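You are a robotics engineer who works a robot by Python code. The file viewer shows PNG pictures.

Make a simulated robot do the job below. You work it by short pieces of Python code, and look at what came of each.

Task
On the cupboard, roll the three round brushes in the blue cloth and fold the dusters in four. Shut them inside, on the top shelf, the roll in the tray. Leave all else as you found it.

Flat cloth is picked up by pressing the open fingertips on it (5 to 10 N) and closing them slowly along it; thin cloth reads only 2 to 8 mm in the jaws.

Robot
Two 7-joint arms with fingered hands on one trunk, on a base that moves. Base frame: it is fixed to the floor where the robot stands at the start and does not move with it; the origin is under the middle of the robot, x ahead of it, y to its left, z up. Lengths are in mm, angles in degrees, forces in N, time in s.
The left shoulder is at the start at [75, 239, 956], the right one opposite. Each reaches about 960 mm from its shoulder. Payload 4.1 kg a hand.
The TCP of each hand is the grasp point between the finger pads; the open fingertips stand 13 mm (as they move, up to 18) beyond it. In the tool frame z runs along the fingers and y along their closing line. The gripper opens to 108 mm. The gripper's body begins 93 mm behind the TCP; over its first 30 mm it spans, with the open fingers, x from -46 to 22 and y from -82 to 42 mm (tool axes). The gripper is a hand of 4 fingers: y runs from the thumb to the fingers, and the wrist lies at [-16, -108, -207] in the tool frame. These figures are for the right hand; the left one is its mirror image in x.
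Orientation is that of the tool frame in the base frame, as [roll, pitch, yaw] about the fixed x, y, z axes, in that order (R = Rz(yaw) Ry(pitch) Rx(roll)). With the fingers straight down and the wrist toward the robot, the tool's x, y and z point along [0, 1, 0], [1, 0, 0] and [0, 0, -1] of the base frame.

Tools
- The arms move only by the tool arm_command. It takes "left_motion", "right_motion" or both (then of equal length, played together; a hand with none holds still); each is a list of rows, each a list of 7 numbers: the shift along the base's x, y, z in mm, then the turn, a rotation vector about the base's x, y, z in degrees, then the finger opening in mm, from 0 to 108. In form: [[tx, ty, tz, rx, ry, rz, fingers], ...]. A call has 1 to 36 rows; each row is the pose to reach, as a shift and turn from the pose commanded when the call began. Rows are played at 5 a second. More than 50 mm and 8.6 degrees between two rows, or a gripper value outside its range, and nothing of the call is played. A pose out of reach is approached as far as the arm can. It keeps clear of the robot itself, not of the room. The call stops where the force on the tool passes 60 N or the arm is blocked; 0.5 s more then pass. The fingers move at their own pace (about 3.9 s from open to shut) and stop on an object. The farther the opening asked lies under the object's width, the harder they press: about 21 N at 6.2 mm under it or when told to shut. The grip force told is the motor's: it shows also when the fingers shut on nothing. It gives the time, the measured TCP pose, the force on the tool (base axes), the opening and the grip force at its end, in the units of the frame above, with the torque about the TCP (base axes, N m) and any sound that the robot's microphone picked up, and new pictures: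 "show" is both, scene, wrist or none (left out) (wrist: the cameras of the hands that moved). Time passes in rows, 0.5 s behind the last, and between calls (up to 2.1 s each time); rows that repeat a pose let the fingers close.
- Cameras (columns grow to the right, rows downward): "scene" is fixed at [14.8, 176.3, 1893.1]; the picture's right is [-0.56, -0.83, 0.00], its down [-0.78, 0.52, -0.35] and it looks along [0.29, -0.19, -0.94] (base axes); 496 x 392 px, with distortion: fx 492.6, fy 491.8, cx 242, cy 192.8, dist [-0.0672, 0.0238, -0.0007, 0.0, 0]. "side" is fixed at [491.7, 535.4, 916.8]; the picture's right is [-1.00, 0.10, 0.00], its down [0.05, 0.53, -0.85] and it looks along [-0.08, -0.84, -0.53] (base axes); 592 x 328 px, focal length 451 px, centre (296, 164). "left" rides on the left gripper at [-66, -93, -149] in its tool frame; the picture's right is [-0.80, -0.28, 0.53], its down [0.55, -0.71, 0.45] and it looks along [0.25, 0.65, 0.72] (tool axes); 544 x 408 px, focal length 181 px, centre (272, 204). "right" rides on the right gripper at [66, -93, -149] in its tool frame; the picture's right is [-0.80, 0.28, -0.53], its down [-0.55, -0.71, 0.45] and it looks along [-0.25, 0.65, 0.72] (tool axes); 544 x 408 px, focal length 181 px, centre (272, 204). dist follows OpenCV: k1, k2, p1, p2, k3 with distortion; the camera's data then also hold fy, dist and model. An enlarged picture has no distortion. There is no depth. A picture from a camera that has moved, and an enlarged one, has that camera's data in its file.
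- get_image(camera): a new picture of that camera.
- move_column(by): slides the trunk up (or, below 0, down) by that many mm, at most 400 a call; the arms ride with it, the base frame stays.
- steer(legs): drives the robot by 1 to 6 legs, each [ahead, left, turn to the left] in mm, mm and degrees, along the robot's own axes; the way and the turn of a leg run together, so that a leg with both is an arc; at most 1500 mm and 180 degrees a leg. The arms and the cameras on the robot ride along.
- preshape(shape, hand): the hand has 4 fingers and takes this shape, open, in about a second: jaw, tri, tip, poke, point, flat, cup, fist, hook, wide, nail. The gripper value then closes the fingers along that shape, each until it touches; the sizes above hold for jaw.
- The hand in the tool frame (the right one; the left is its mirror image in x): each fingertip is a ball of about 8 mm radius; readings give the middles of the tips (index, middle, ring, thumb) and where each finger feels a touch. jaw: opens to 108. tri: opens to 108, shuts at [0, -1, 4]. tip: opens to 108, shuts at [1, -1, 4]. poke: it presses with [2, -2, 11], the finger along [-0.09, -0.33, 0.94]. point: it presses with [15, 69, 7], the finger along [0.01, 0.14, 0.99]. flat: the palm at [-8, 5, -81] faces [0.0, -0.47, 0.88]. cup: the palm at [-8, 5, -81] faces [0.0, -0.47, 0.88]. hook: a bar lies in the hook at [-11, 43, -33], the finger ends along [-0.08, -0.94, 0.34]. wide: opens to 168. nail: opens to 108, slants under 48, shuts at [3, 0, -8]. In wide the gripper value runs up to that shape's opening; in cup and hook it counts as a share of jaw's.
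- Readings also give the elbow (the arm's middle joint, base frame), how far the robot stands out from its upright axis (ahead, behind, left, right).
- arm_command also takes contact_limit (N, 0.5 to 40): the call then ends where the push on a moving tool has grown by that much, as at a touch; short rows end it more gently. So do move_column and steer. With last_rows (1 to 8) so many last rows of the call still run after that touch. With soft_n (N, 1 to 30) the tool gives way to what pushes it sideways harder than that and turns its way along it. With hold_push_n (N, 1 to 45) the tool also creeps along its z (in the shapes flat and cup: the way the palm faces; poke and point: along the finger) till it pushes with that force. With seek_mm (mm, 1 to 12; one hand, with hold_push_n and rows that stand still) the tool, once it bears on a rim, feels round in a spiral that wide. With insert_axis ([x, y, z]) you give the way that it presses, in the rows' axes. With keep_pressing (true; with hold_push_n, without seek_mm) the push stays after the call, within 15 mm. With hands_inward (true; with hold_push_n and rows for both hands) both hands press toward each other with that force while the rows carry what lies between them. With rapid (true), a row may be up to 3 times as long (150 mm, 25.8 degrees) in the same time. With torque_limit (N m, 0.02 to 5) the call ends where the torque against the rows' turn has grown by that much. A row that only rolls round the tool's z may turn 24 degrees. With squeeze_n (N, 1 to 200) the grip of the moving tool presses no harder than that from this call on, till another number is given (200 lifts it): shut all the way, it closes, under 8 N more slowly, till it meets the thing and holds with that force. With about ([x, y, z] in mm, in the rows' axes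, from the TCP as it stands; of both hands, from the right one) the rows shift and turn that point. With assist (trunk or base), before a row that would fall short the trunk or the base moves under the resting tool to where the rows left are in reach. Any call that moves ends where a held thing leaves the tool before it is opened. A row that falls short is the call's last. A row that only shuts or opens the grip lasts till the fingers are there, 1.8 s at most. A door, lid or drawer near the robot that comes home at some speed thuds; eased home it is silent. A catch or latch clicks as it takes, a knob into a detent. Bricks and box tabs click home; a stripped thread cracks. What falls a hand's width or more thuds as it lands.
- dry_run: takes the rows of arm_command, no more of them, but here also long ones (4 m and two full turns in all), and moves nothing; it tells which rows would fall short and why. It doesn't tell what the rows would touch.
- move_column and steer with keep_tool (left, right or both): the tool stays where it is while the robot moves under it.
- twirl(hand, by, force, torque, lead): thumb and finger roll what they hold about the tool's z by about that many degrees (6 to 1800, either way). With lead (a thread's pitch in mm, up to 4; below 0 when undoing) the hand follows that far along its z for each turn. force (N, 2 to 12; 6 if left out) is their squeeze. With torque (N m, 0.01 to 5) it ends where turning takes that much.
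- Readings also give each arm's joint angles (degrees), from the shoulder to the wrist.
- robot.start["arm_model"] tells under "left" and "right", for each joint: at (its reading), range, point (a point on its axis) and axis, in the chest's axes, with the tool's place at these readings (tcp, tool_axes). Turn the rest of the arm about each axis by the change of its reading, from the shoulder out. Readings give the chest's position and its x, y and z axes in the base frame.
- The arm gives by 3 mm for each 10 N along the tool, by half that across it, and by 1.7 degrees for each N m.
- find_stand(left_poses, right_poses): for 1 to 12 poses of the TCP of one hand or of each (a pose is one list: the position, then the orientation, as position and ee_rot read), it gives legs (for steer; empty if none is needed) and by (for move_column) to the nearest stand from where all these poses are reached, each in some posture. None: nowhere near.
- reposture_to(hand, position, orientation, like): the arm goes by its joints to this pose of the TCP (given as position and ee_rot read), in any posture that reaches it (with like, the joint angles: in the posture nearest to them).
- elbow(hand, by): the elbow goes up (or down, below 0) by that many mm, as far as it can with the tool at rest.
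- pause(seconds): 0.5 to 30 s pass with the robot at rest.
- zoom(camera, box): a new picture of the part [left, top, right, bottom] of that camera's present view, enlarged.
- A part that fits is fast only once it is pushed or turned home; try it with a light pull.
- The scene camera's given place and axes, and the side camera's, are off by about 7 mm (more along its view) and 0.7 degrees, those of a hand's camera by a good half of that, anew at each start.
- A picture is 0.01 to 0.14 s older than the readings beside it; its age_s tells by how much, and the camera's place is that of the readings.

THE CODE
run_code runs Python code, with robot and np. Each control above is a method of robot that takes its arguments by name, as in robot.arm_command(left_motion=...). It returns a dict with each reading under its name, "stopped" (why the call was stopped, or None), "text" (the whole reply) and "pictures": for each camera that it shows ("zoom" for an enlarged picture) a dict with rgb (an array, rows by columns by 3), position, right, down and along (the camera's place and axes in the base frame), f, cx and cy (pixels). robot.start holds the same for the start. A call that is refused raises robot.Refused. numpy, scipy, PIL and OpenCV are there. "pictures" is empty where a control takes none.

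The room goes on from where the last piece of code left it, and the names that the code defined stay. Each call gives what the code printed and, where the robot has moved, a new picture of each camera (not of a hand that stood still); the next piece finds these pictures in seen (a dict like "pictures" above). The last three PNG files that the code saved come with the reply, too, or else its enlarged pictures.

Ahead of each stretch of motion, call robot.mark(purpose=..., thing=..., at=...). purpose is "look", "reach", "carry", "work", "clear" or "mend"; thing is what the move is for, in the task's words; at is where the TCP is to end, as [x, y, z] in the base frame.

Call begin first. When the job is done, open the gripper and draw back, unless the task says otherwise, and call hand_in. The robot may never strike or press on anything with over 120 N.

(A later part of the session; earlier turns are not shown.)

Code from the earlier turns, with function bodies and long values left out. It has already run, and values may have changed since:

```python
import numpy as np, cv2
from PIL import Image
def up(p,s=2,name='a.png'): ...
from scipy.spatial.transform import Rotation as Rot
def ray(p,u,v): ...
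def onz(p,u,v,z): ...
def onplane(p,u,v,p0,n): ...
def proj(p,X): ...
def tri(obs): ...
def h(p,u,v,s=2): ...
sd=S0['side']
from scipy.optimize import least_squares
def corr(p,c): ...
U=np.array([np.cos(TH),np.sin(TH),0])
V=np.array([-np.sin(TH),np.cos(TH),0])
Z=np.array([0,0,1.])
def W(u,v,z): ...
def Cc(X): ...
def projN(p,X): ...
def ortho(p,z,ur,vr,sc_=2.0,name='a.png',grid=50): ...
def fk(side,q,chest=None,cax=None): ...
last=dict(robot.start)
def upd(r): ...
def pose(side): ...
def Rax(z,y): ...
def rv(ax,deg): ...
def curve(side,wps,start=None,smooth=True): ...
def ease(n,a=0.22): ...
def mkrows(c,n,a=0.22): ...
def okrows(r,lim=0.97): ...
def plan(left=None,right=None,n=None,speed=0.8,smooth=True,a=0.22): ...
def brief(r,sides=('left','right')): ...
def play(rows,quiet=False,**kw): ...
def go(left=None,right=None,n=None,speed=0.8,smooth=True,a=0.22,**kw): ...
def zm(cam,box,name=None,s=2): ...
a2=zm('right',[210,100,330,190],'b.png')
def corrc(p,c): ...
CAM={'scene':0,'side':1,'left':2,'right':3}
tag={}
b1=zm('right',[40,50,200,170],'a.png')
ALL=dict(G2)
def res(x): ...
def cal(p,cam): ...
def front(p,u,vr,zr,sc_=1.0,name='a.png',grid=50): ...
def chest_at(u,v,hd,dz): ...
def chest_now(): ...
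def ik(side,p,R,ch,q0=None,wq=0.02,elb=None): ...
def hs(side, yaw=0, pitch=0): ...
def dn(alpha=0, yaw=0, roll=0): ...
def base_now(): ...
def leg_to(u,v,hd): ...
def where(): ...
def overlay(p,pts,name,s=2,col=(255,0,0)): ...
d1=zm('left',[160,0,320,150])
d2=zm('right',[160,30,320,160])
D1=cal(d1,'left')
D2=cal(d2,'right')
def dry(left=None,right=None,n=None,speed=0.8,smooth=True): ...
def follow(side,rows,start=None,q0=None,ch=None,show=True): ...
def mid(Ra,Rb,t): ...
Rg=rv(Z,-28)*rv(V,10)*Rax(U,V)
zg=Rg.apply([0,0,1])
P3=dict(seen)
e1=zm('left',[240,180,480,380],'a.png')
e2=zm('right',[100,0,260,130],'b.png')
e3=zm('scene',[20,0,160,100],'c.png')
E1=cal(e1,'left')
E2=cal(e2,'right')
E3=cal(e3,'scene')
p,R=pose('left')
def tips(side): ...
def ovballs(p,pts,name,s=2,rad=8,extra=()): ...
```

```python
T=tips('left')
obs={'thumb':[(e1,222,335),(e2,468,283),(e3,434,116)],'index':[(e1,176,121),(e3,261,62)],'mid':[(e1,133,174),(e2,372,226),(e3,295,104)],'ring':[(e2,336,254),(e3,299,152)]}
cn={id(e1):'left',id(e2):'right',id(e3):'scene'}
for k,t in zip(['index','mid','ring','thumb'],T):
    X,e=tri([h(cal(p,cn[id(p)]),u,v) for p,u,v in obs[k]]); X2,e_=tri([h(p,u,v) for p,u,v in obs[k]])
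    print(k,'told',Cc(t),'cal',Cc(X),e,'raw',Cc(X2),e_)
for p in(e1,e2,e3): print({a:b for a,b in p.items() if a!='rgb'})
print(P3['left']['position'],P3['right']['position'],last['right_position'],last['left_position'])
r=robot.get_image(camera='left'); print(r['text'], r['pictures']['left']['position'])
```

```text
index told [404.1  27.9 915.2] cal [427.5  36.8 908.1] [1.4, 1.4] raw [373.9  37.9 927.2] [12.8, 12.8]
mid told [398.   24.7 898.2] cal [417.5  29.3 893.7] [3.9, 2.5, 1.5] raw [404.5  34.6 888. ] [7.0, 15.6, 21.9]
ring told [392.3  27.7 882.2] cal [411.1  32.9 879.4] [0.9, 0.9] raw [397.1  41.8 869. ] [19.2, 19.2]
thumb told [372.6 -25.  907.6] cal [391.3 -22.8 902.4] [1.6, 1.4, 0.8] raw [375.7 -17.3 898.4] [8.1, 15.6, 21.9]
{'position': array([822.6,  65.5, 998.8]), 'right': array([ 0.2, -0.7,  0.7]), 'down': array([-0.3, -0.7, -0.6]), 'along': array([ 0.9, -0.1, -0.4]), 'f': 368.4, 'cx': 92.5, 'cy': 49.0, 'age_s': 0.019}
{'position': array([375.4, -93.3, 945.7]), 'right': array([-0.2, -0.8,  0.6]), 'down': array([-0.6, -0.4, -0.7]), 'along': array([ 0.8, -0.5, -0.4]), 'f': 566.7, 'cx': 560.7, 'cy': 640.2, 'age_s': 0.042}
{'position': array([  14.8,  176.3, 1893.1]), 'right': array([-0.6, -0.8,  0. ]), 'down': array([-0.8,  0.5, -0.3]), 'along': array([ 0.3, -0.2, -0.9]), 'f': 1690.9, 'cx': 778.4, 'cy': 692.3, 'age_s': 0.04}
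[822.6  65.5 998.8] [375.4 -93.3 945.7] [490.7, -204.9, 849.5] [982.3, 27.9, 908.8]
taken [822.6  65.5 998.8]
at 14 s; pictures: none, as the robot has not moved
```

```python
def tips_of(d,side):
    p=np.array(d[side+'_position']);R=Rot.from_euler('xyz',d[side+'_ee_rot'],degrees=True); return [p+R.apply(t) for t in d[side+'_fingertips']]
def crop(p,box,k):
    q=dict(p); x0,y0,x1,y1=box; q['rgb']=cv2.resize(p['rgb'][y0:y1,x0:x1],None,fx=k,fy=k,interpolation=cv2.INTER_CUBIC)
    q['f']=p['f']*k; q['cx']=(p['cx']-x0+0.5)*k-0.5; q['cy']=(p['cy']-y0+0.5)*k-0.5
    if 'fy' in p: q['fy']=p['fy']*k
    return q
T0=tips_of(robot.start,'left')+tips_of(robot.start,'right')
ovballs(crop(cal(sd,'side'),(150,100,420,260),2),T0,'a.png')
# left tips after the trunk rose, seen by the right camera
pl=W(-123.2,-34.,941.);Rl=Rot.from_euler('xyz',[-179.9,0,90],degrees=True)
TL1=[pl+Rl.apply(t) for t in robot.start['left_fingertips']]
ovballs(cal(b1,'right'),TL1,'b.png')
f1=zm('scene',[225,55,310,122]); ovballs(cal(f1,'scene'),tips('right'),'c.png')
```

```text
at 14 s; pictures: a.png, b.png, c.png
```

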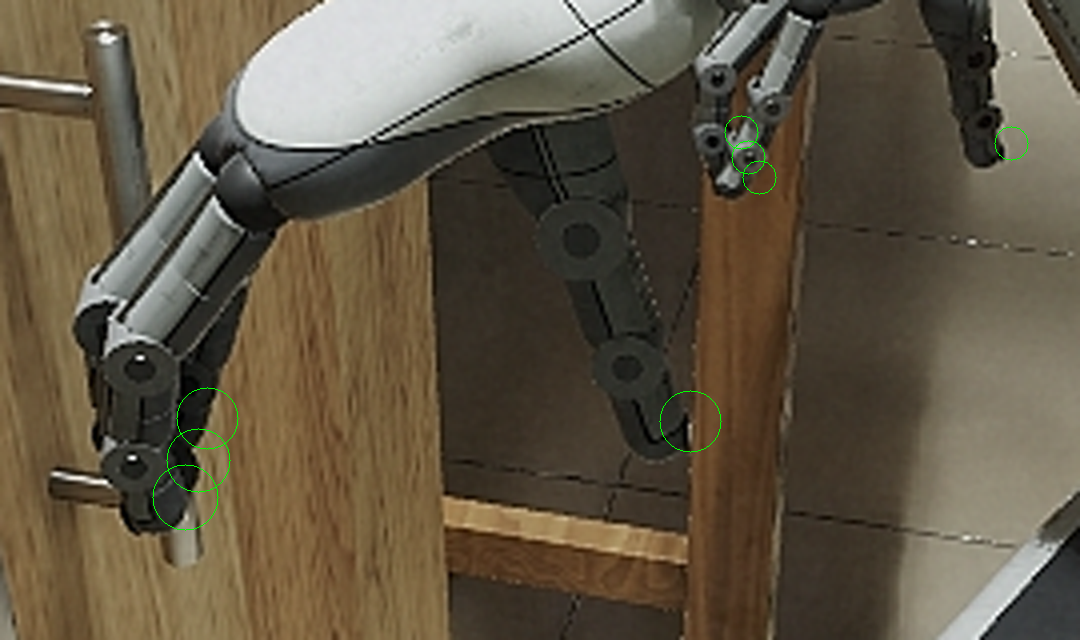

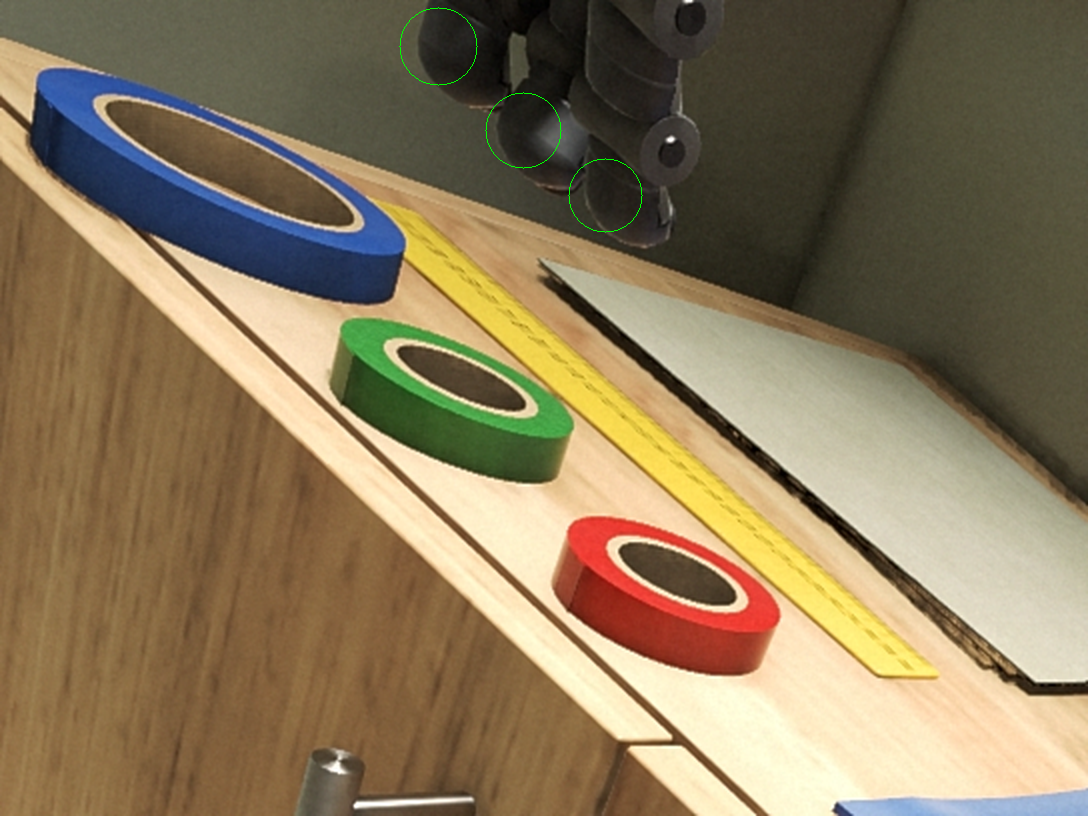

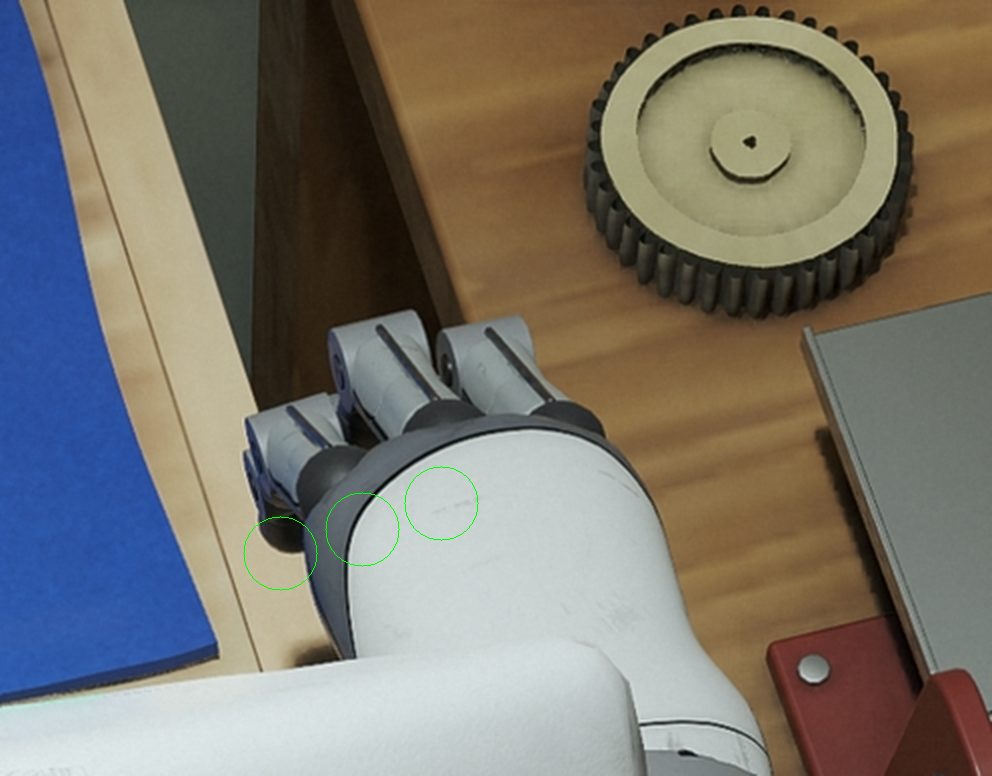

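```python
g1=zm('right',[235,160,355,310]); ovballs(cal(g1,'right'),tips('right'),'a.png')
g2=zm('left',[210,160,330,300]); ovballs(cal(g2,'left'),tips('left'),'b.png')
print(last['right_fingertips'])
```

```text
[[8.5, 37.0, 4.2], [-9.9, 38.1, 3.9], [-27.0, 39.2, -0.5], [-3.8, -37.7, 2.9]]
at 14 s; pictures: a.png, b.png
```

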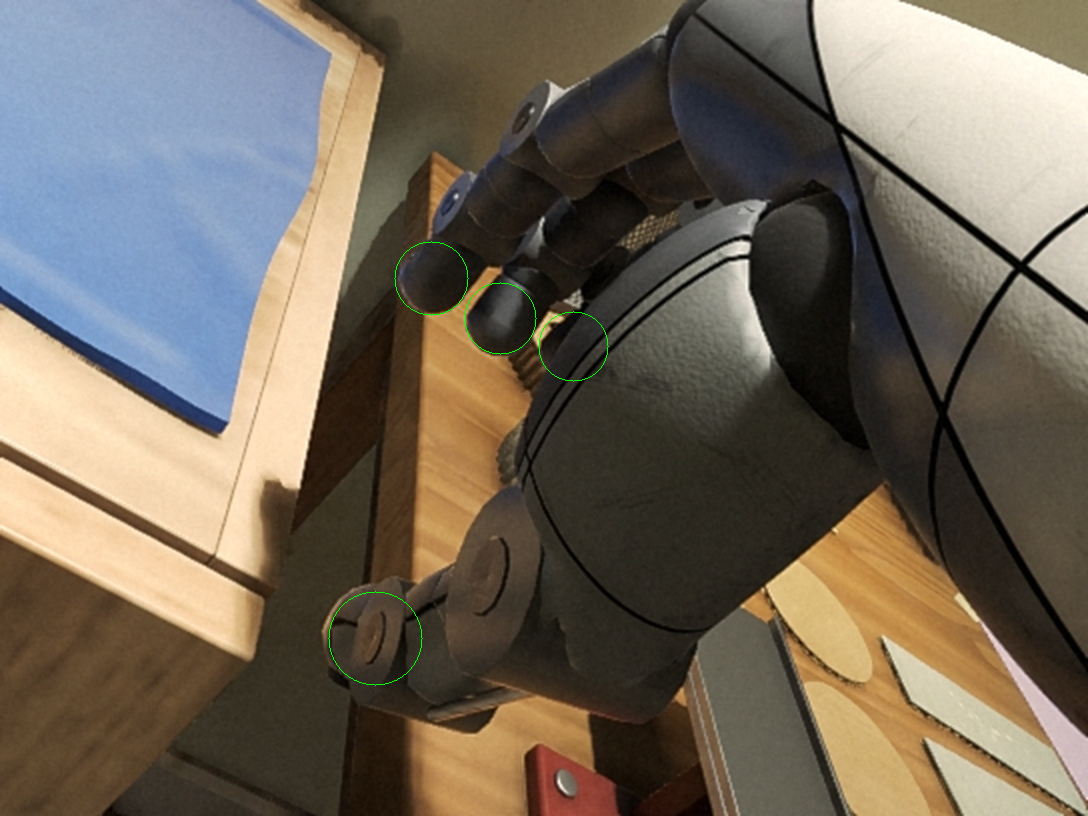

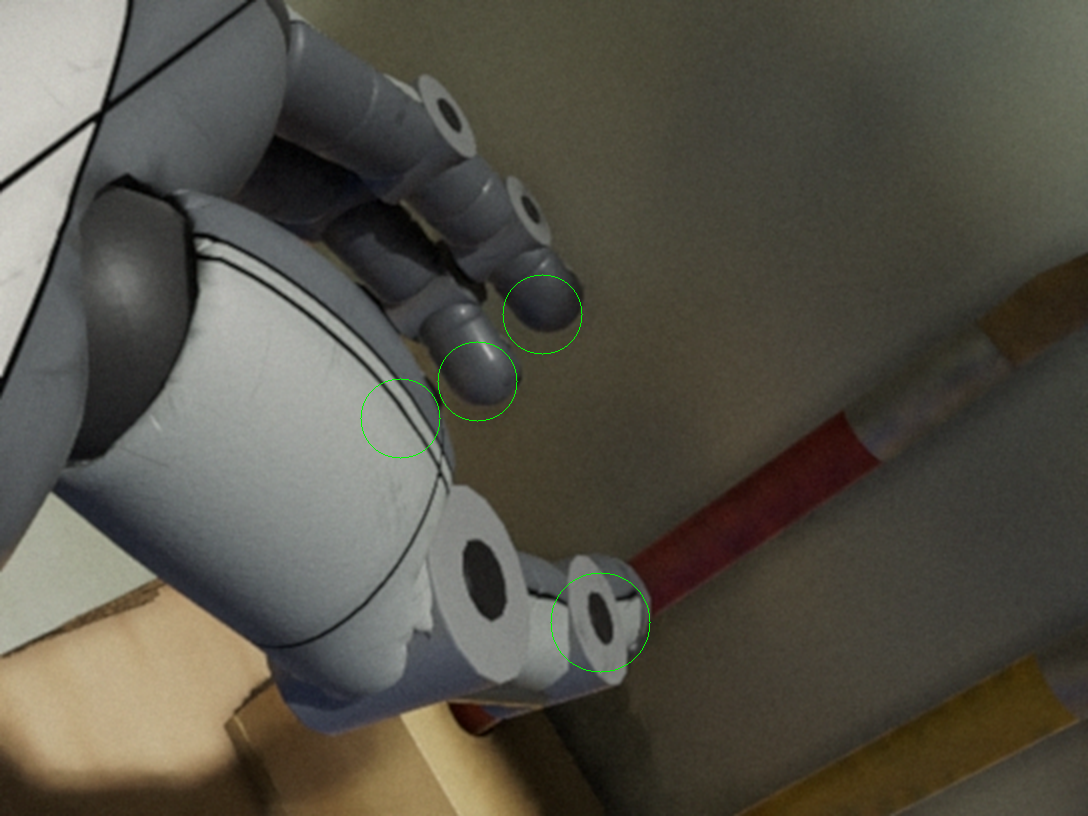

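```python
for p in(d1,e1,g2): tag[id(p)]='left'
for p in(d2,e2,g1): tag[id(p)]='right'
for p in(e3,f1): tag[id(p)]='scene'
def sdc(x,y): return (sd,(x+0.5)/4-0.5+150,(y+0.5)/4-0.5+100)
TLn=tips('left');TRn=tips('right')
CT=[(T0[3],sdc(655,430)),(T0[2],sdc(155,503)),(T0[7],sdc(984,150)),(T0[4],sdc(728,181)),
 (TRn[0],h(f1,290,518)),(TRn[0],h(g1,433,279)),(TRn[1],h(g1,502,318)),(TRn[3],h(g1,368,632)),
 (TLn[0],h(g2,545,294)),(TLn[1],h(g2,481,368)),(TLn[3],h(g2,602,605)),
 (TLn[3],h(e2,468,283)),(TLn[1],h(e2,372,226)),(TLn[2],h(e2,336,254)),
 (TLn[3],h(e3,434,116)),(TLn[0],h(e3,261,62)),(TLn[1],h(e3,295,104)),(TLn[2],h(e3,299,152))]
for uv in[(465,62),(543,145),(629,205)]:
    i=np.argmin([np.linalg.norm(proj(cal(b1,'right'),X)*2-uv) for X in TL1[:3]]); CT.append((TL1[i],h(b1,*uv)))
ALL['red fer']+=[h(e1,402,223),h(e2,583,221),h(d1,350,436),h(d2,394,243)]
ALL['yel fer']+=[h(e1,538,399),h(e2,708,328),h(d1,459,324),h(d2,502,331)]
ALL['blk fer']+=[h(e1,692,601),h(e2,826,425),h(d1,574,205),h(d2,604,417)]
ALL['red tip']+=[h(e1,615,76),h(e2,654,34),h(d1,184,244),h(d2,468,87)]
ALL['yel tip']=[h(e1,787,265),h(e2,784,152),h(d1,302,107),h(d2,579,186),h(a2,648,206)]
ALL['blk tip']=[h(e1,991,487),h(e2,906,262),h(d2,685,279),h(a2,748,290)]
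ALL['yel hole']+=[h(e1,226,565),h(e2,591,595),h(d1,641,589),h(d2,384,561)]
ALL['blk hole']+=[h(e1,330,738),h(e2,703,678),h(d1,742,503),h(d2,480,633)]
ALL['cloth fl']+=[h(d1,650,805),h(d2,184,577),h(e2,348,590)]
ALL['rack bfr']+=[h(d1,868,571),h(d2,471,758)]
ALL['cloth fr']+=[h(g1,331,55)]
ALL['cloth nr']=[h(g1,228,425),h(f1,217,643)]
names=list(ALL.keys())
def res(x):
    C=x[:24].reshape(4,6); P=x[24:].reshape(-1,3); out=[]
    for i,k in enumerate(names):
        for p,u,v in ALL[k]:
            q=corrc(p,C[CAM[tag[id(p)]]]); sig=max(0.7,p['f']*0.0016); out+=list((proj(q,P[i])-[u,v])/sig)
    for X,(p,u,v) in CT:
        q=corrc(p,C[CAM[tag[id(p)]]]); d=(X-q['position'])@q['along']; out+=list((proj(q,X)-[u,v])/(p['f']*1.0/d))
    sg=np.array([[6,6,9,.6,.6,.6],[6,6,9,.6,.6,.6],[3,3,5,.4,.4,.4],[3,3,5,.4,.4,.4]])
    out+=list((C/sg).ravel())
    return np.array(out)
x0=np.r_[np.zeros(24),np.array([tri(ALL[k])[0] for k in names]).ravel()]
s=least_squares(res,x0,loss='soft_l1'); CC=s.x[:24].reshape(4,6); P=s.x[24:].reshape(-1,3)
print(np.round(CC,2).tolist(),s.cost)
for k,p in zip(names,P): print(k,Cc(p),tri([(cal(o[0],tag[id(o[0])]),)+o[1:] for o in ALL[k]])[1])
print(res(s.x)[-24-2*len(CT):-24].reshape(-1,2).round(1).tolist())
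```

```text
[[-3.42, -0.33, 3.16, 0.75, 0.72, 0.92], [3.3, -0.55, -3.98, 0.28, 0.42, 0.06], [2.18, 1.21, -5.92, -0.28, -0.06, -0.16], [-0.73, 0.91, -7.06, 0.32, -0.26, 0.33]] 71.01278921618925
red hole [423.9 -28.4 831.7] [0.8, 1.0, 0.4]
yel hole [425.2 -84.8 831.5] [1.0, 1.0, 1.4, 0.8, 1.2, 1.1, 1.0]
blk hole [ 425.7 -139.5  831.2] [1.0, 0.8, 1.2, 0.4, 1.1, 1.0, 0.4]
red tip [ 422.7  -29.6 1010.8] [0.3, 0.5, 0.4, 0.1, 0.6, 0.6]
red fer [422.6 -29.8 945.8] [0.3, 0.2, 0.3, 0.6, 0.7, 0.4]
yel fer [423.7 -84.6 945.7] [0.4, 0.7, 0.4, 0.7, 1.0, 0.9]
blk fer [ 424.5 -139.   945.6] [0.3, 0.3, 0.3, 0.8, 0.5, 0.5]
rack tfl [402.3   0.3 830.4] [0.4, 0.2, 0.4]
rack bfl [402.6  -0.4 782.3] [0.4, 0.7, 0.3]
rack bfr [ 404.8 -168.3  781.7] [0.6, 0.2, 0.3, 0.6, 1.0]
rack tbr [ 447.7 -168.2  829.9] [0.8, 0.3, 0.6]
cloth fl [355.2 -34.8 788.7] [0.6, 0.4, 0.6, 0.5, 0.2, 0.4]
gap [ -5.3  -3.8 776.6] [0.3, 0.4, 0.5, 0.5, 0.5]
lh top [-44.8  41.8 733.9] [1.0, 0.4, 0.1, 0.3, 0.8]
rh top [-43.7 -51.  734.2] [0.2, 0.2, 0.6, 0.4]
r post [ -5.  -51.  715.9] [0.2, 1.8, 2.1, 0.4]
l post [ -4.5  42.7 714.2] [0.8, 0.8, 1.2, 0.4, 0.5]
r post2 [ -4.4 -50.6 585.8] [1.0, 1.4, 0.7]
cloth nl [ 34.4 -44.7 785.1] [0.5, 0.6, 0.6, 0.5]
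ruler n [116.5  31.1 782. ] [0.2, 0.3, 0.4]
ruler f [148.8  32.6 782.5] [0.4, 0.9, 0.6]
cloth fr [ 376.3 -356.   784.4] [0.6, 0.7, 1.0]
tab back [ 472.3 -462.3  734.9] [3.0, 7.8, 6.1]
yel br [ 333.2  146.2 1104.5] [0.2, 0.2]
wh bl [ 345.2   93.8 1097.7] [0.2, 0.2]
yel bl [ 339.9  380.9 1102.7] [0.2, 0.2]
yel back br [ 348.9  140.  1135. ] [0.2, 0.2]
yel tip [ 423.7  -84.1 1010.7] [0.3, 0.2, 0.7, 0.6, 0.1]
blk tip [ 424.5 -138.8 1010.8] [0.1, 0.1, 0.3, 0.1]
cloth nr [  53.4 -366.8  784.9] [0.1, 0.1]
[[0.4, -0.1], [-0.5, 1.0], [-0.6, -0.4], [1.8, 1.0], [-0.3, 0.1], [-0.5, -0.2], [-0.8, -0.1], [0.9, -0.4], [0.1, 0.9], [0.2, -0.9], [0.2, -1.9], [-1.8, -4.8], [-2.1, -2.7], [-0.5, -0.9], [-1.3, -0.5], [1.7, 0.3], [-0.8, 1.2], [0.9, -0.2], [0.3, 0.2], [1.0, -0.0], [-0.2, 0.6]]
at 14 s; pictures: none, as the robot has not moved
```

```python
ZT=781.0
BR={'red':(423.0,-29.5),'yellow':(424.0,-84.5),'black':(424.7,-139.0)}
pg=W(*BR['red'],899)+2*zg
robot.mark(purpose='reach',thing='red brush',at=pg.round().tolist())
rows=plan(left=[(pg,Rg,36)],n=4)['left']
rows=np.vstack([rows]+[np.r_[rows[-1,:6],g] for g in (26,16,5,5)])
r=play({'left':rows},squeeze_n=10)
print(last['left_fingertips'])
g2=zm('left',[210,160,330,300],'a.png'); g3=zm('scene',[40,0,140,70],'b.png')
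```

```text
t 18.3 stopped None
left C [425.1 -29.9 898.2] rot [179.4, 79.9, 131.4] F [-3.5, -0.9, 2.5] w 5.3 gf 5.4 q [29.4, 1.4, -8.8, 67.6, -56.3, -28.6, 148.3] elb [-133.8   32.1  865. ]
  | left_mean force: [-4.09, 0.45, 1.88]
  | left_touch: [-, -, [27.6, 7.6, -1.9], [-2.1, -2.7, -4.8]]
  | right_mean force: [1.03, -1.16, -0.54]
  | left joints allow a turn about the tool's z of: [10.0, -190.0]
[[-7.4, 7.2, 2.4], [9.9, 8.2, 3.1], [26.9, 13.7, -0.1], [-1.9, -5.7, 2.5]]
at 19 s; pictures: scene, left, side, a.png, b.png
```

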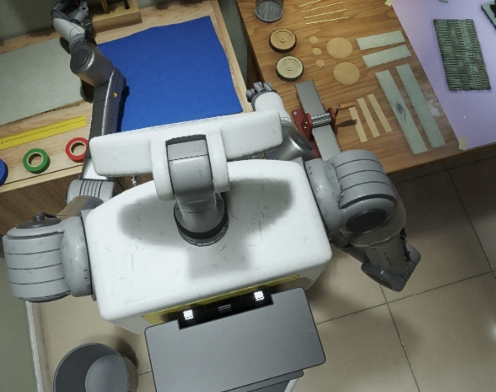

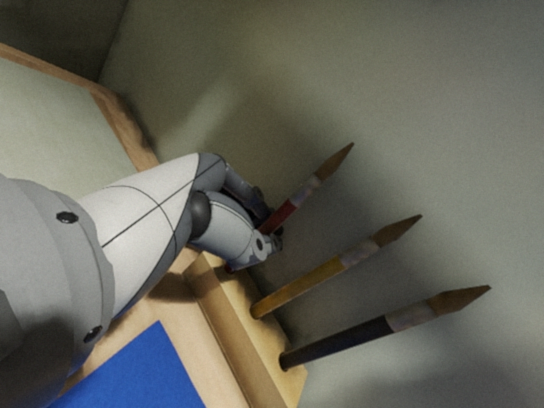

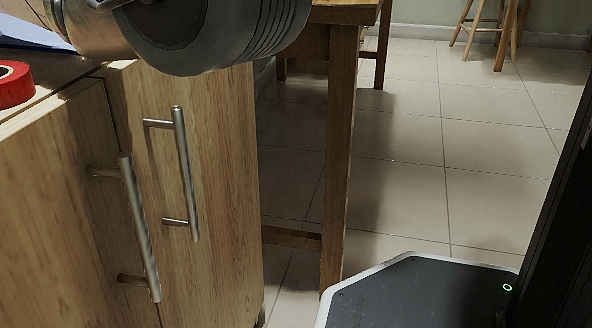

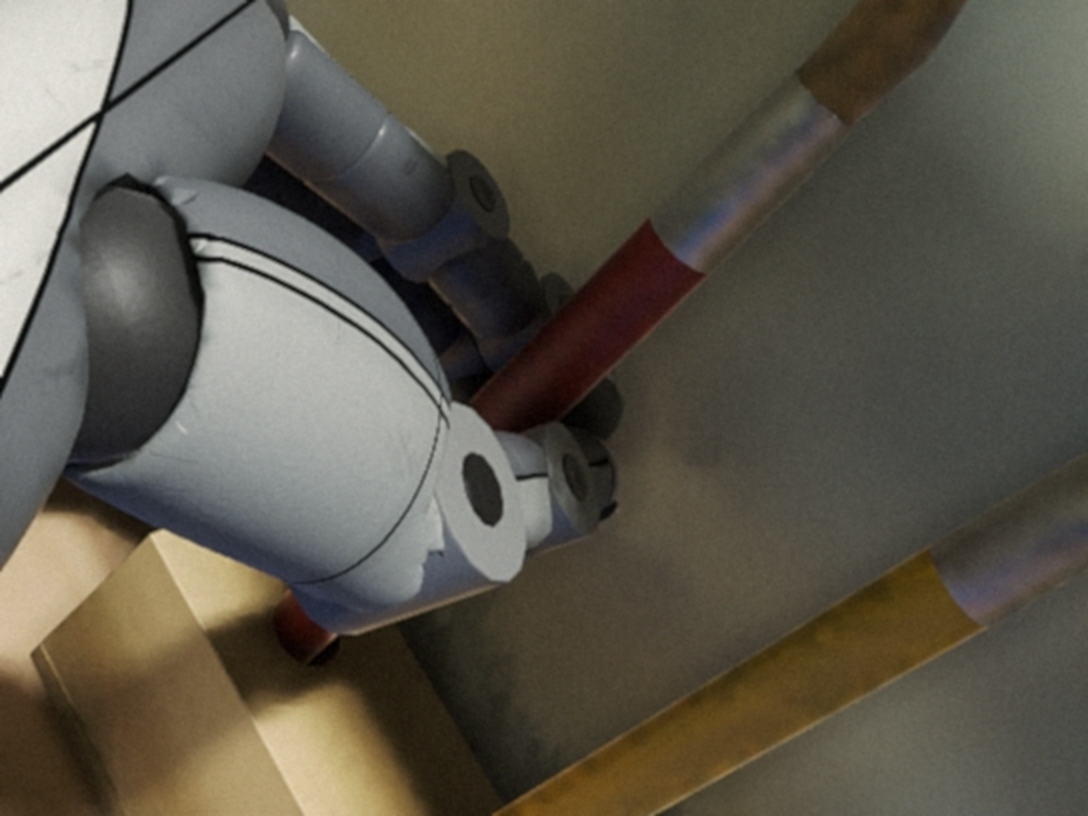

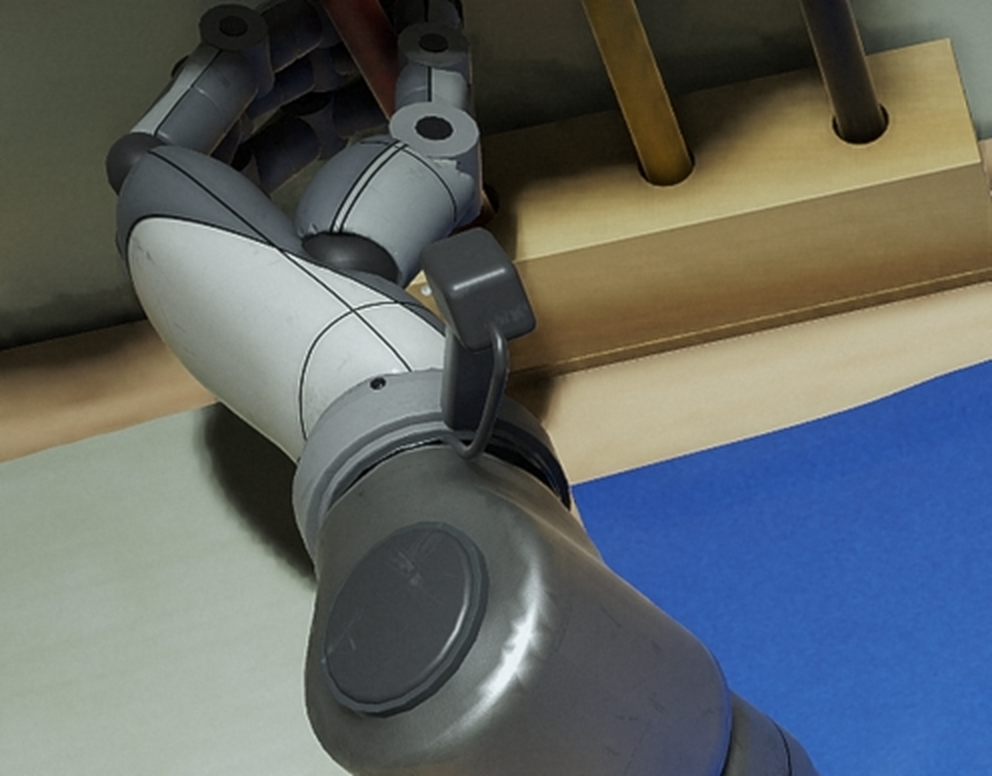

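```python
P4=dict(seen)
g4=zm('right',[100,0,260,130],'a.png'); g5=zm('left',[230,120,390,280],'b.png')
p,R=pose('left')
print(Cc(onz(*h(cal(g2,'left'),678,247),945.5)), R.inv().apply(onz(*h(cal(g2,'left'),678,247),945.5)-p))
print(R.inv().apply(W(*BR['red'],899)-p),R.inv().apply(W(*BR['red'],945.5)-p))
```

```text
[406.7 -21.  945.5] [-43.   -0.7 -28.4]
[-0.4 -0.6 -2.1] [-46.2  -0.5 -10.3]
at 19 s; pictures: a.png, b.png
```

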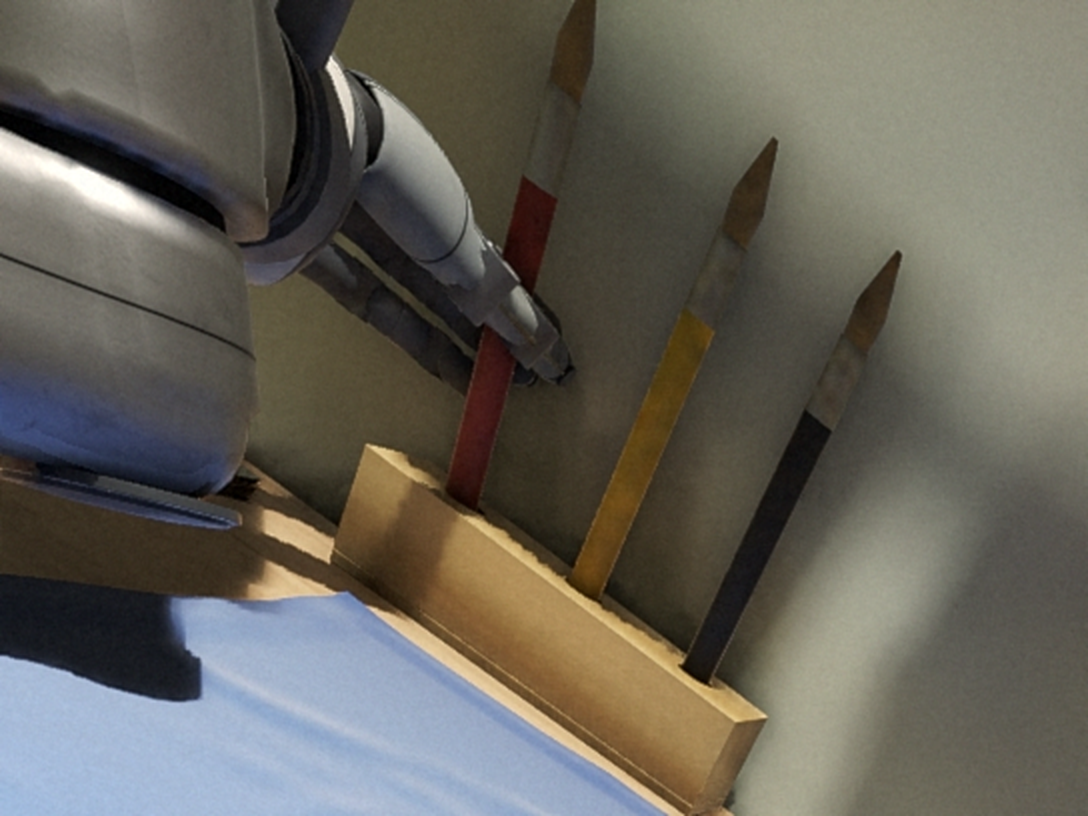

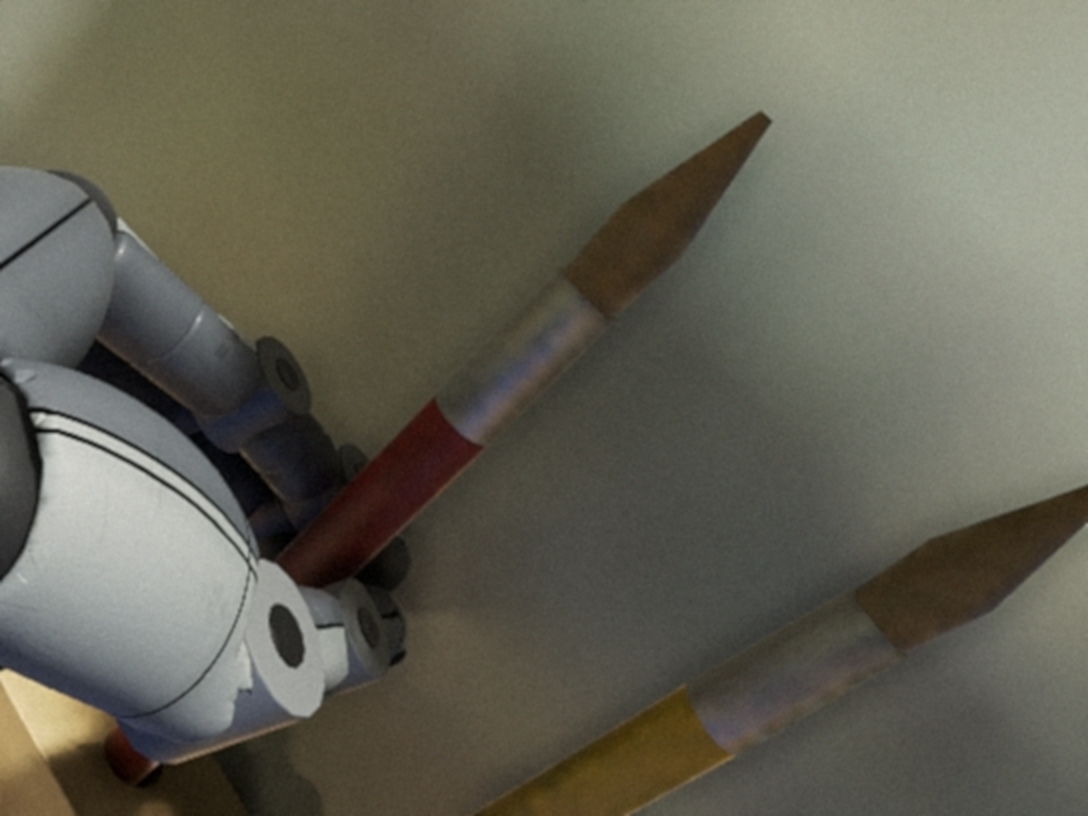

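```python
robot.mark(purpose='mend',thing='red brush',at=(pg-6*zg).round().tolist())
p,R=pose('left'); d=(pg-6*zg)-p; rr=np.degrees((Rg*R.inv()).as_rotvec())
rows=np.array([np.r_[d*t,rr*t,g] for t,g in[(0,14),(0.3,22),(0.7,26),(1,28),(1,28)]])
r=play({'left':rows})
print(last['left_fingertips'])
g4=zm('right',[100,0,260,130],'a.png'); g5=zm('left',[230,120,390,280],'b.png')
```

```text
t 20.8 stopped None
left C [419.9 -27.4 900.1] rot [180.0, 79.9, 132.0] F [-3.9, 0.7, 2.5] w 27.7 gf 0.1 q [28.7, 2.1, -9.8, 69.5, -54.3, -29.7, 147.0] elb [-137.7   37.   862. ]
  | left joints allow a turn about the tool's z of: [10.0, -200.0]
[[-9.5, 21.3, 3.8], [9.8, 22.1, 4.4], [26.6, 22.6, 0.4], [0.9, -22.6, 3.0]]
at 21 s; pictures: scene, left, side, a.png, b.png
```

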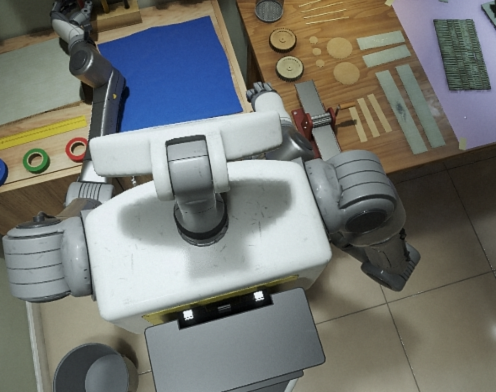

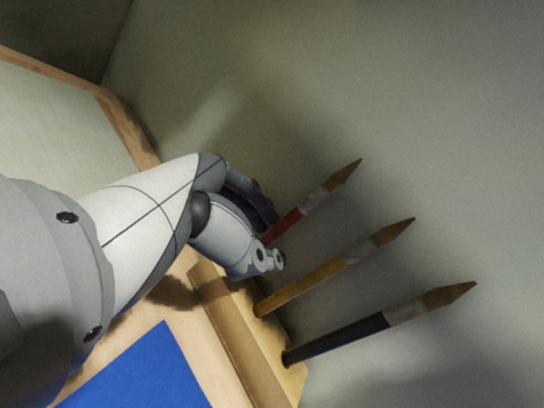

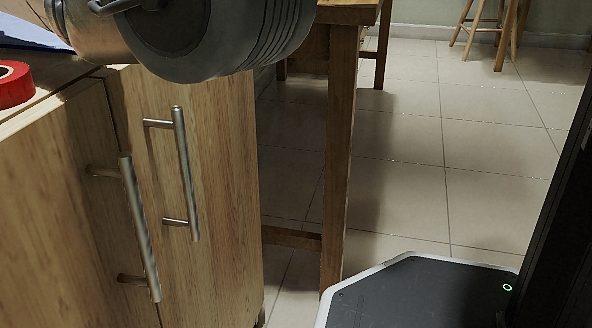

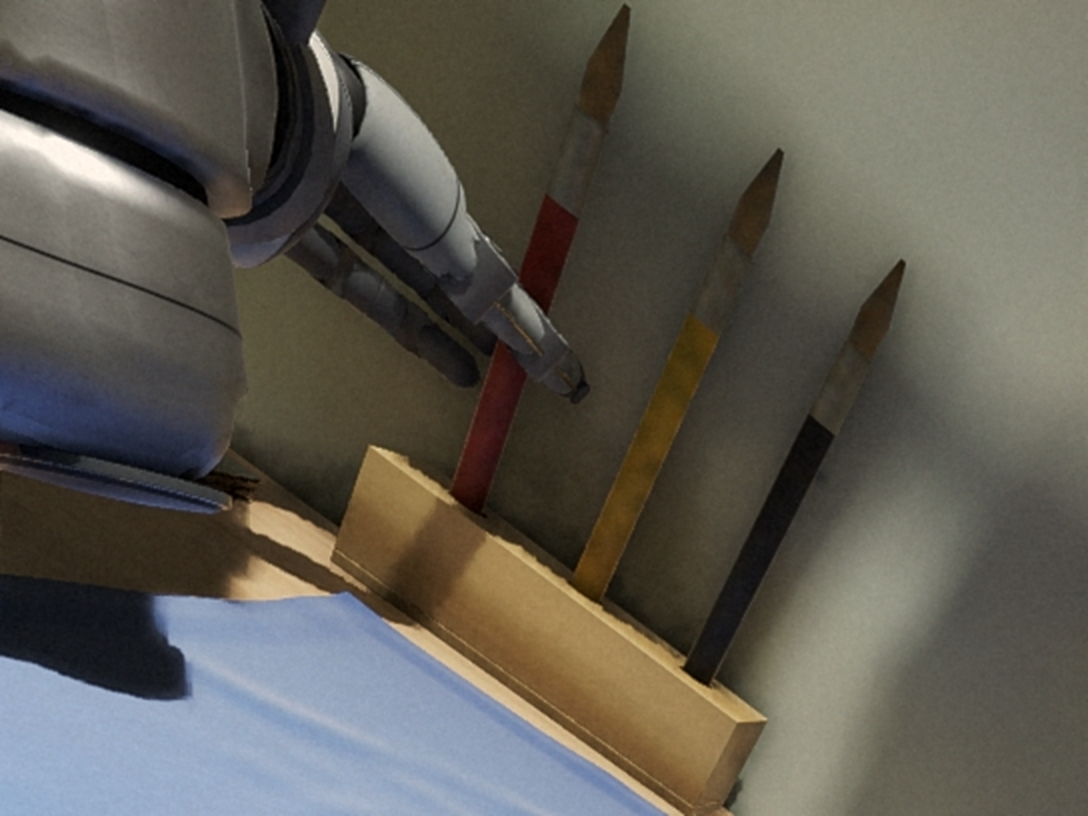

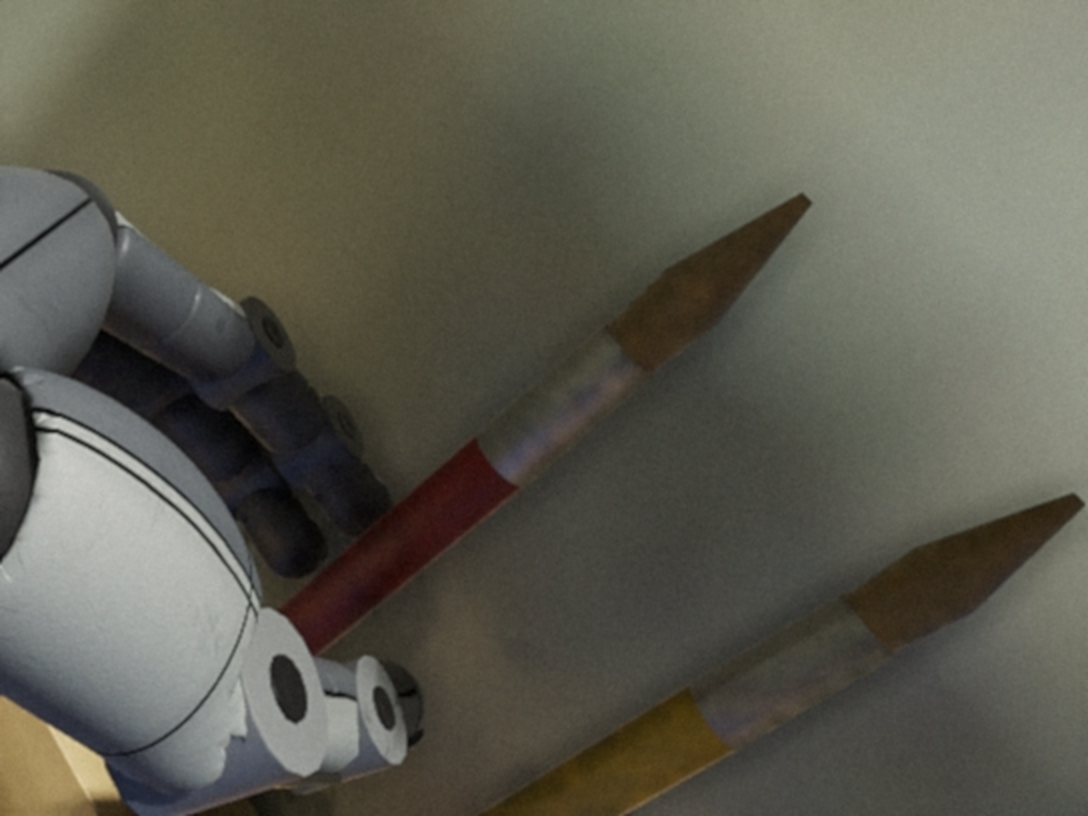

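```python
G4=cal(g4,'right');G5=cal(g5,'left'); p,R=pose('left')
out={}
for k,ob in {'fer':[h(G4,562,206),h(G5,499,462)],'tip':[h(G4,627,7),h(G5,808,198)],'yfer':[h(G4,704,326),h(G5,713,717)],'ytip':[h(G4,779,151),h(G5,1080,499)]}.items():
    X,e=tri(ob); out[k]=X; print(k,Cc(X),e,R.inv().apply(X-p))
hole=onz(*h(G4,468,504),831); print(Cc(hole))
d=(out['tip']-out['fer']); X=out['fer']+d*(900-out['fer'][2])/d[2]; print('at 900',Cc(X),R.inv().apply(X-p))
```

```text
fer [412.  -27.  945.9] [0.2, 0.2] [-43.8  -3.4 -15. ]
tip [ 409.4  -25.3 1010.4] [0.1, 0.1] [-106.8   -3.   -29.5]
yfer [423.1 -83.7 945.7] [0.1, 0.1] [-50.1 -48.2  20.9]
ytip [ 422.   -83.4 1010.3] [0.1, 0.1] [-113.4  -48.4    8.4]
[422.6 -28.8 831. ]
at 900 [413.9 -28.3 900. ] [ 0.9 -3.6 -4.8]
at 21 s; pictures: none, as the robot has not moved
```

```python
Xb=X.copy()
for yaw,pit in[(-28,5),(-32,4),(-28,7)]:
    Rt=rv(Z,yaw)*rv(V,pit)*Rax(U,V); zt=Rt.apply([0,0,1]); pt=Xb-3.3*zt
    print(yaw,pit,end=' '); dry(left=[(pt,Rt),(pt+55*Z,Rt),(pt+55*Z-80*U,Rt)])
```

```text
-28 5 5 rows: every row is in reach
-32 4 6 rows: every row is in reach
-28 7 5 rows: every row is in reach
at 21 s; pictures: scene, side
```

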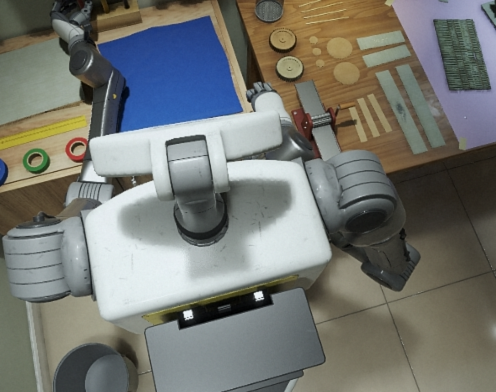

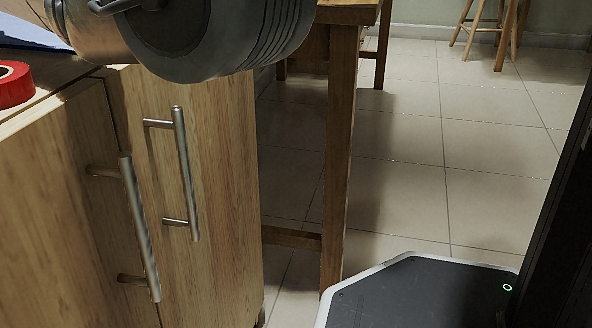

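```python
t,Rt_,pts,axs=fk('left',last['left_joint angles'],*chest_now())
print(Cc(pts[5]),axs[5],[ (k,Cc(pts[5]+axs[5]*k*np.sign(-axs[5][2])).round(),(proj(G4,pts[5]+axs[5]*k*np.sign(-axs[5][2]))*2).round()) for k in(60,80,100,110)])
```

```text
[186.  -25.5 922. ] [-0.2 -0.4 -0.9] [(60, array([183., -53., 869.]), array([ 66., 256.])), (80, array([182., -63., 851.]), array([ 84., 361.])), (100, array([181., -72., 834.]), array([102., 460.])), (110, array([181., -77., 825.]), array([110., 508.]))]
at 21 s; pictures: none, as the robot has not moved
```

```python
Rg=rv(Z,-28)*rv(V,7)*Rax(U,V); zg=Rg.apply([0,0,1]); yg=Rg.apply([0,1,0])
pg=Xb-3.3*zg+1*Z
robot.mark(purpose='mend',thing='red brush',at=pg.round().tolist())
rows=plan(left=[(pg,Rg,26)],n=2)['left']
rows=np.vstack([rows]+[np.r_[rows[-1,:6],g] for g in (18,10,5,5)])
r=play({'left':rows},squeeze_n=8)
print(last['left_fingertips'])
g4=zm('right',[100,0,260,130],'a.png'); g5=zm('left',[230,120,390,280],'b.png')
```

```text
t 24.5 stopped None
left C [410.7 -27.6 900.8] rot [-178.3, 83.1, 134.2] F [-4.2, 0.7, 2.2] w 6.6 gf 0.1 q [26.9, 0.8, -7.9, 69.5, -62.1, -26.8, 154.2] elb [-148.3   31.1  856. ]
  | left_mean force: [-3.98, 0.72, 2.22]
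  | right_mean force: [1.68, -0.48, -0.74]
  | left joints allow a turn about the tool's z of: [10.0, -200.0]
[[-8.1, 9.2, 3.7], [10.9, 11.2, 3.2], [27.5, 10.6, 0.5], [-1.2, -9.2, 2.6]]
at 25 s; pictures: scene, left, side, a.png, b.png
```

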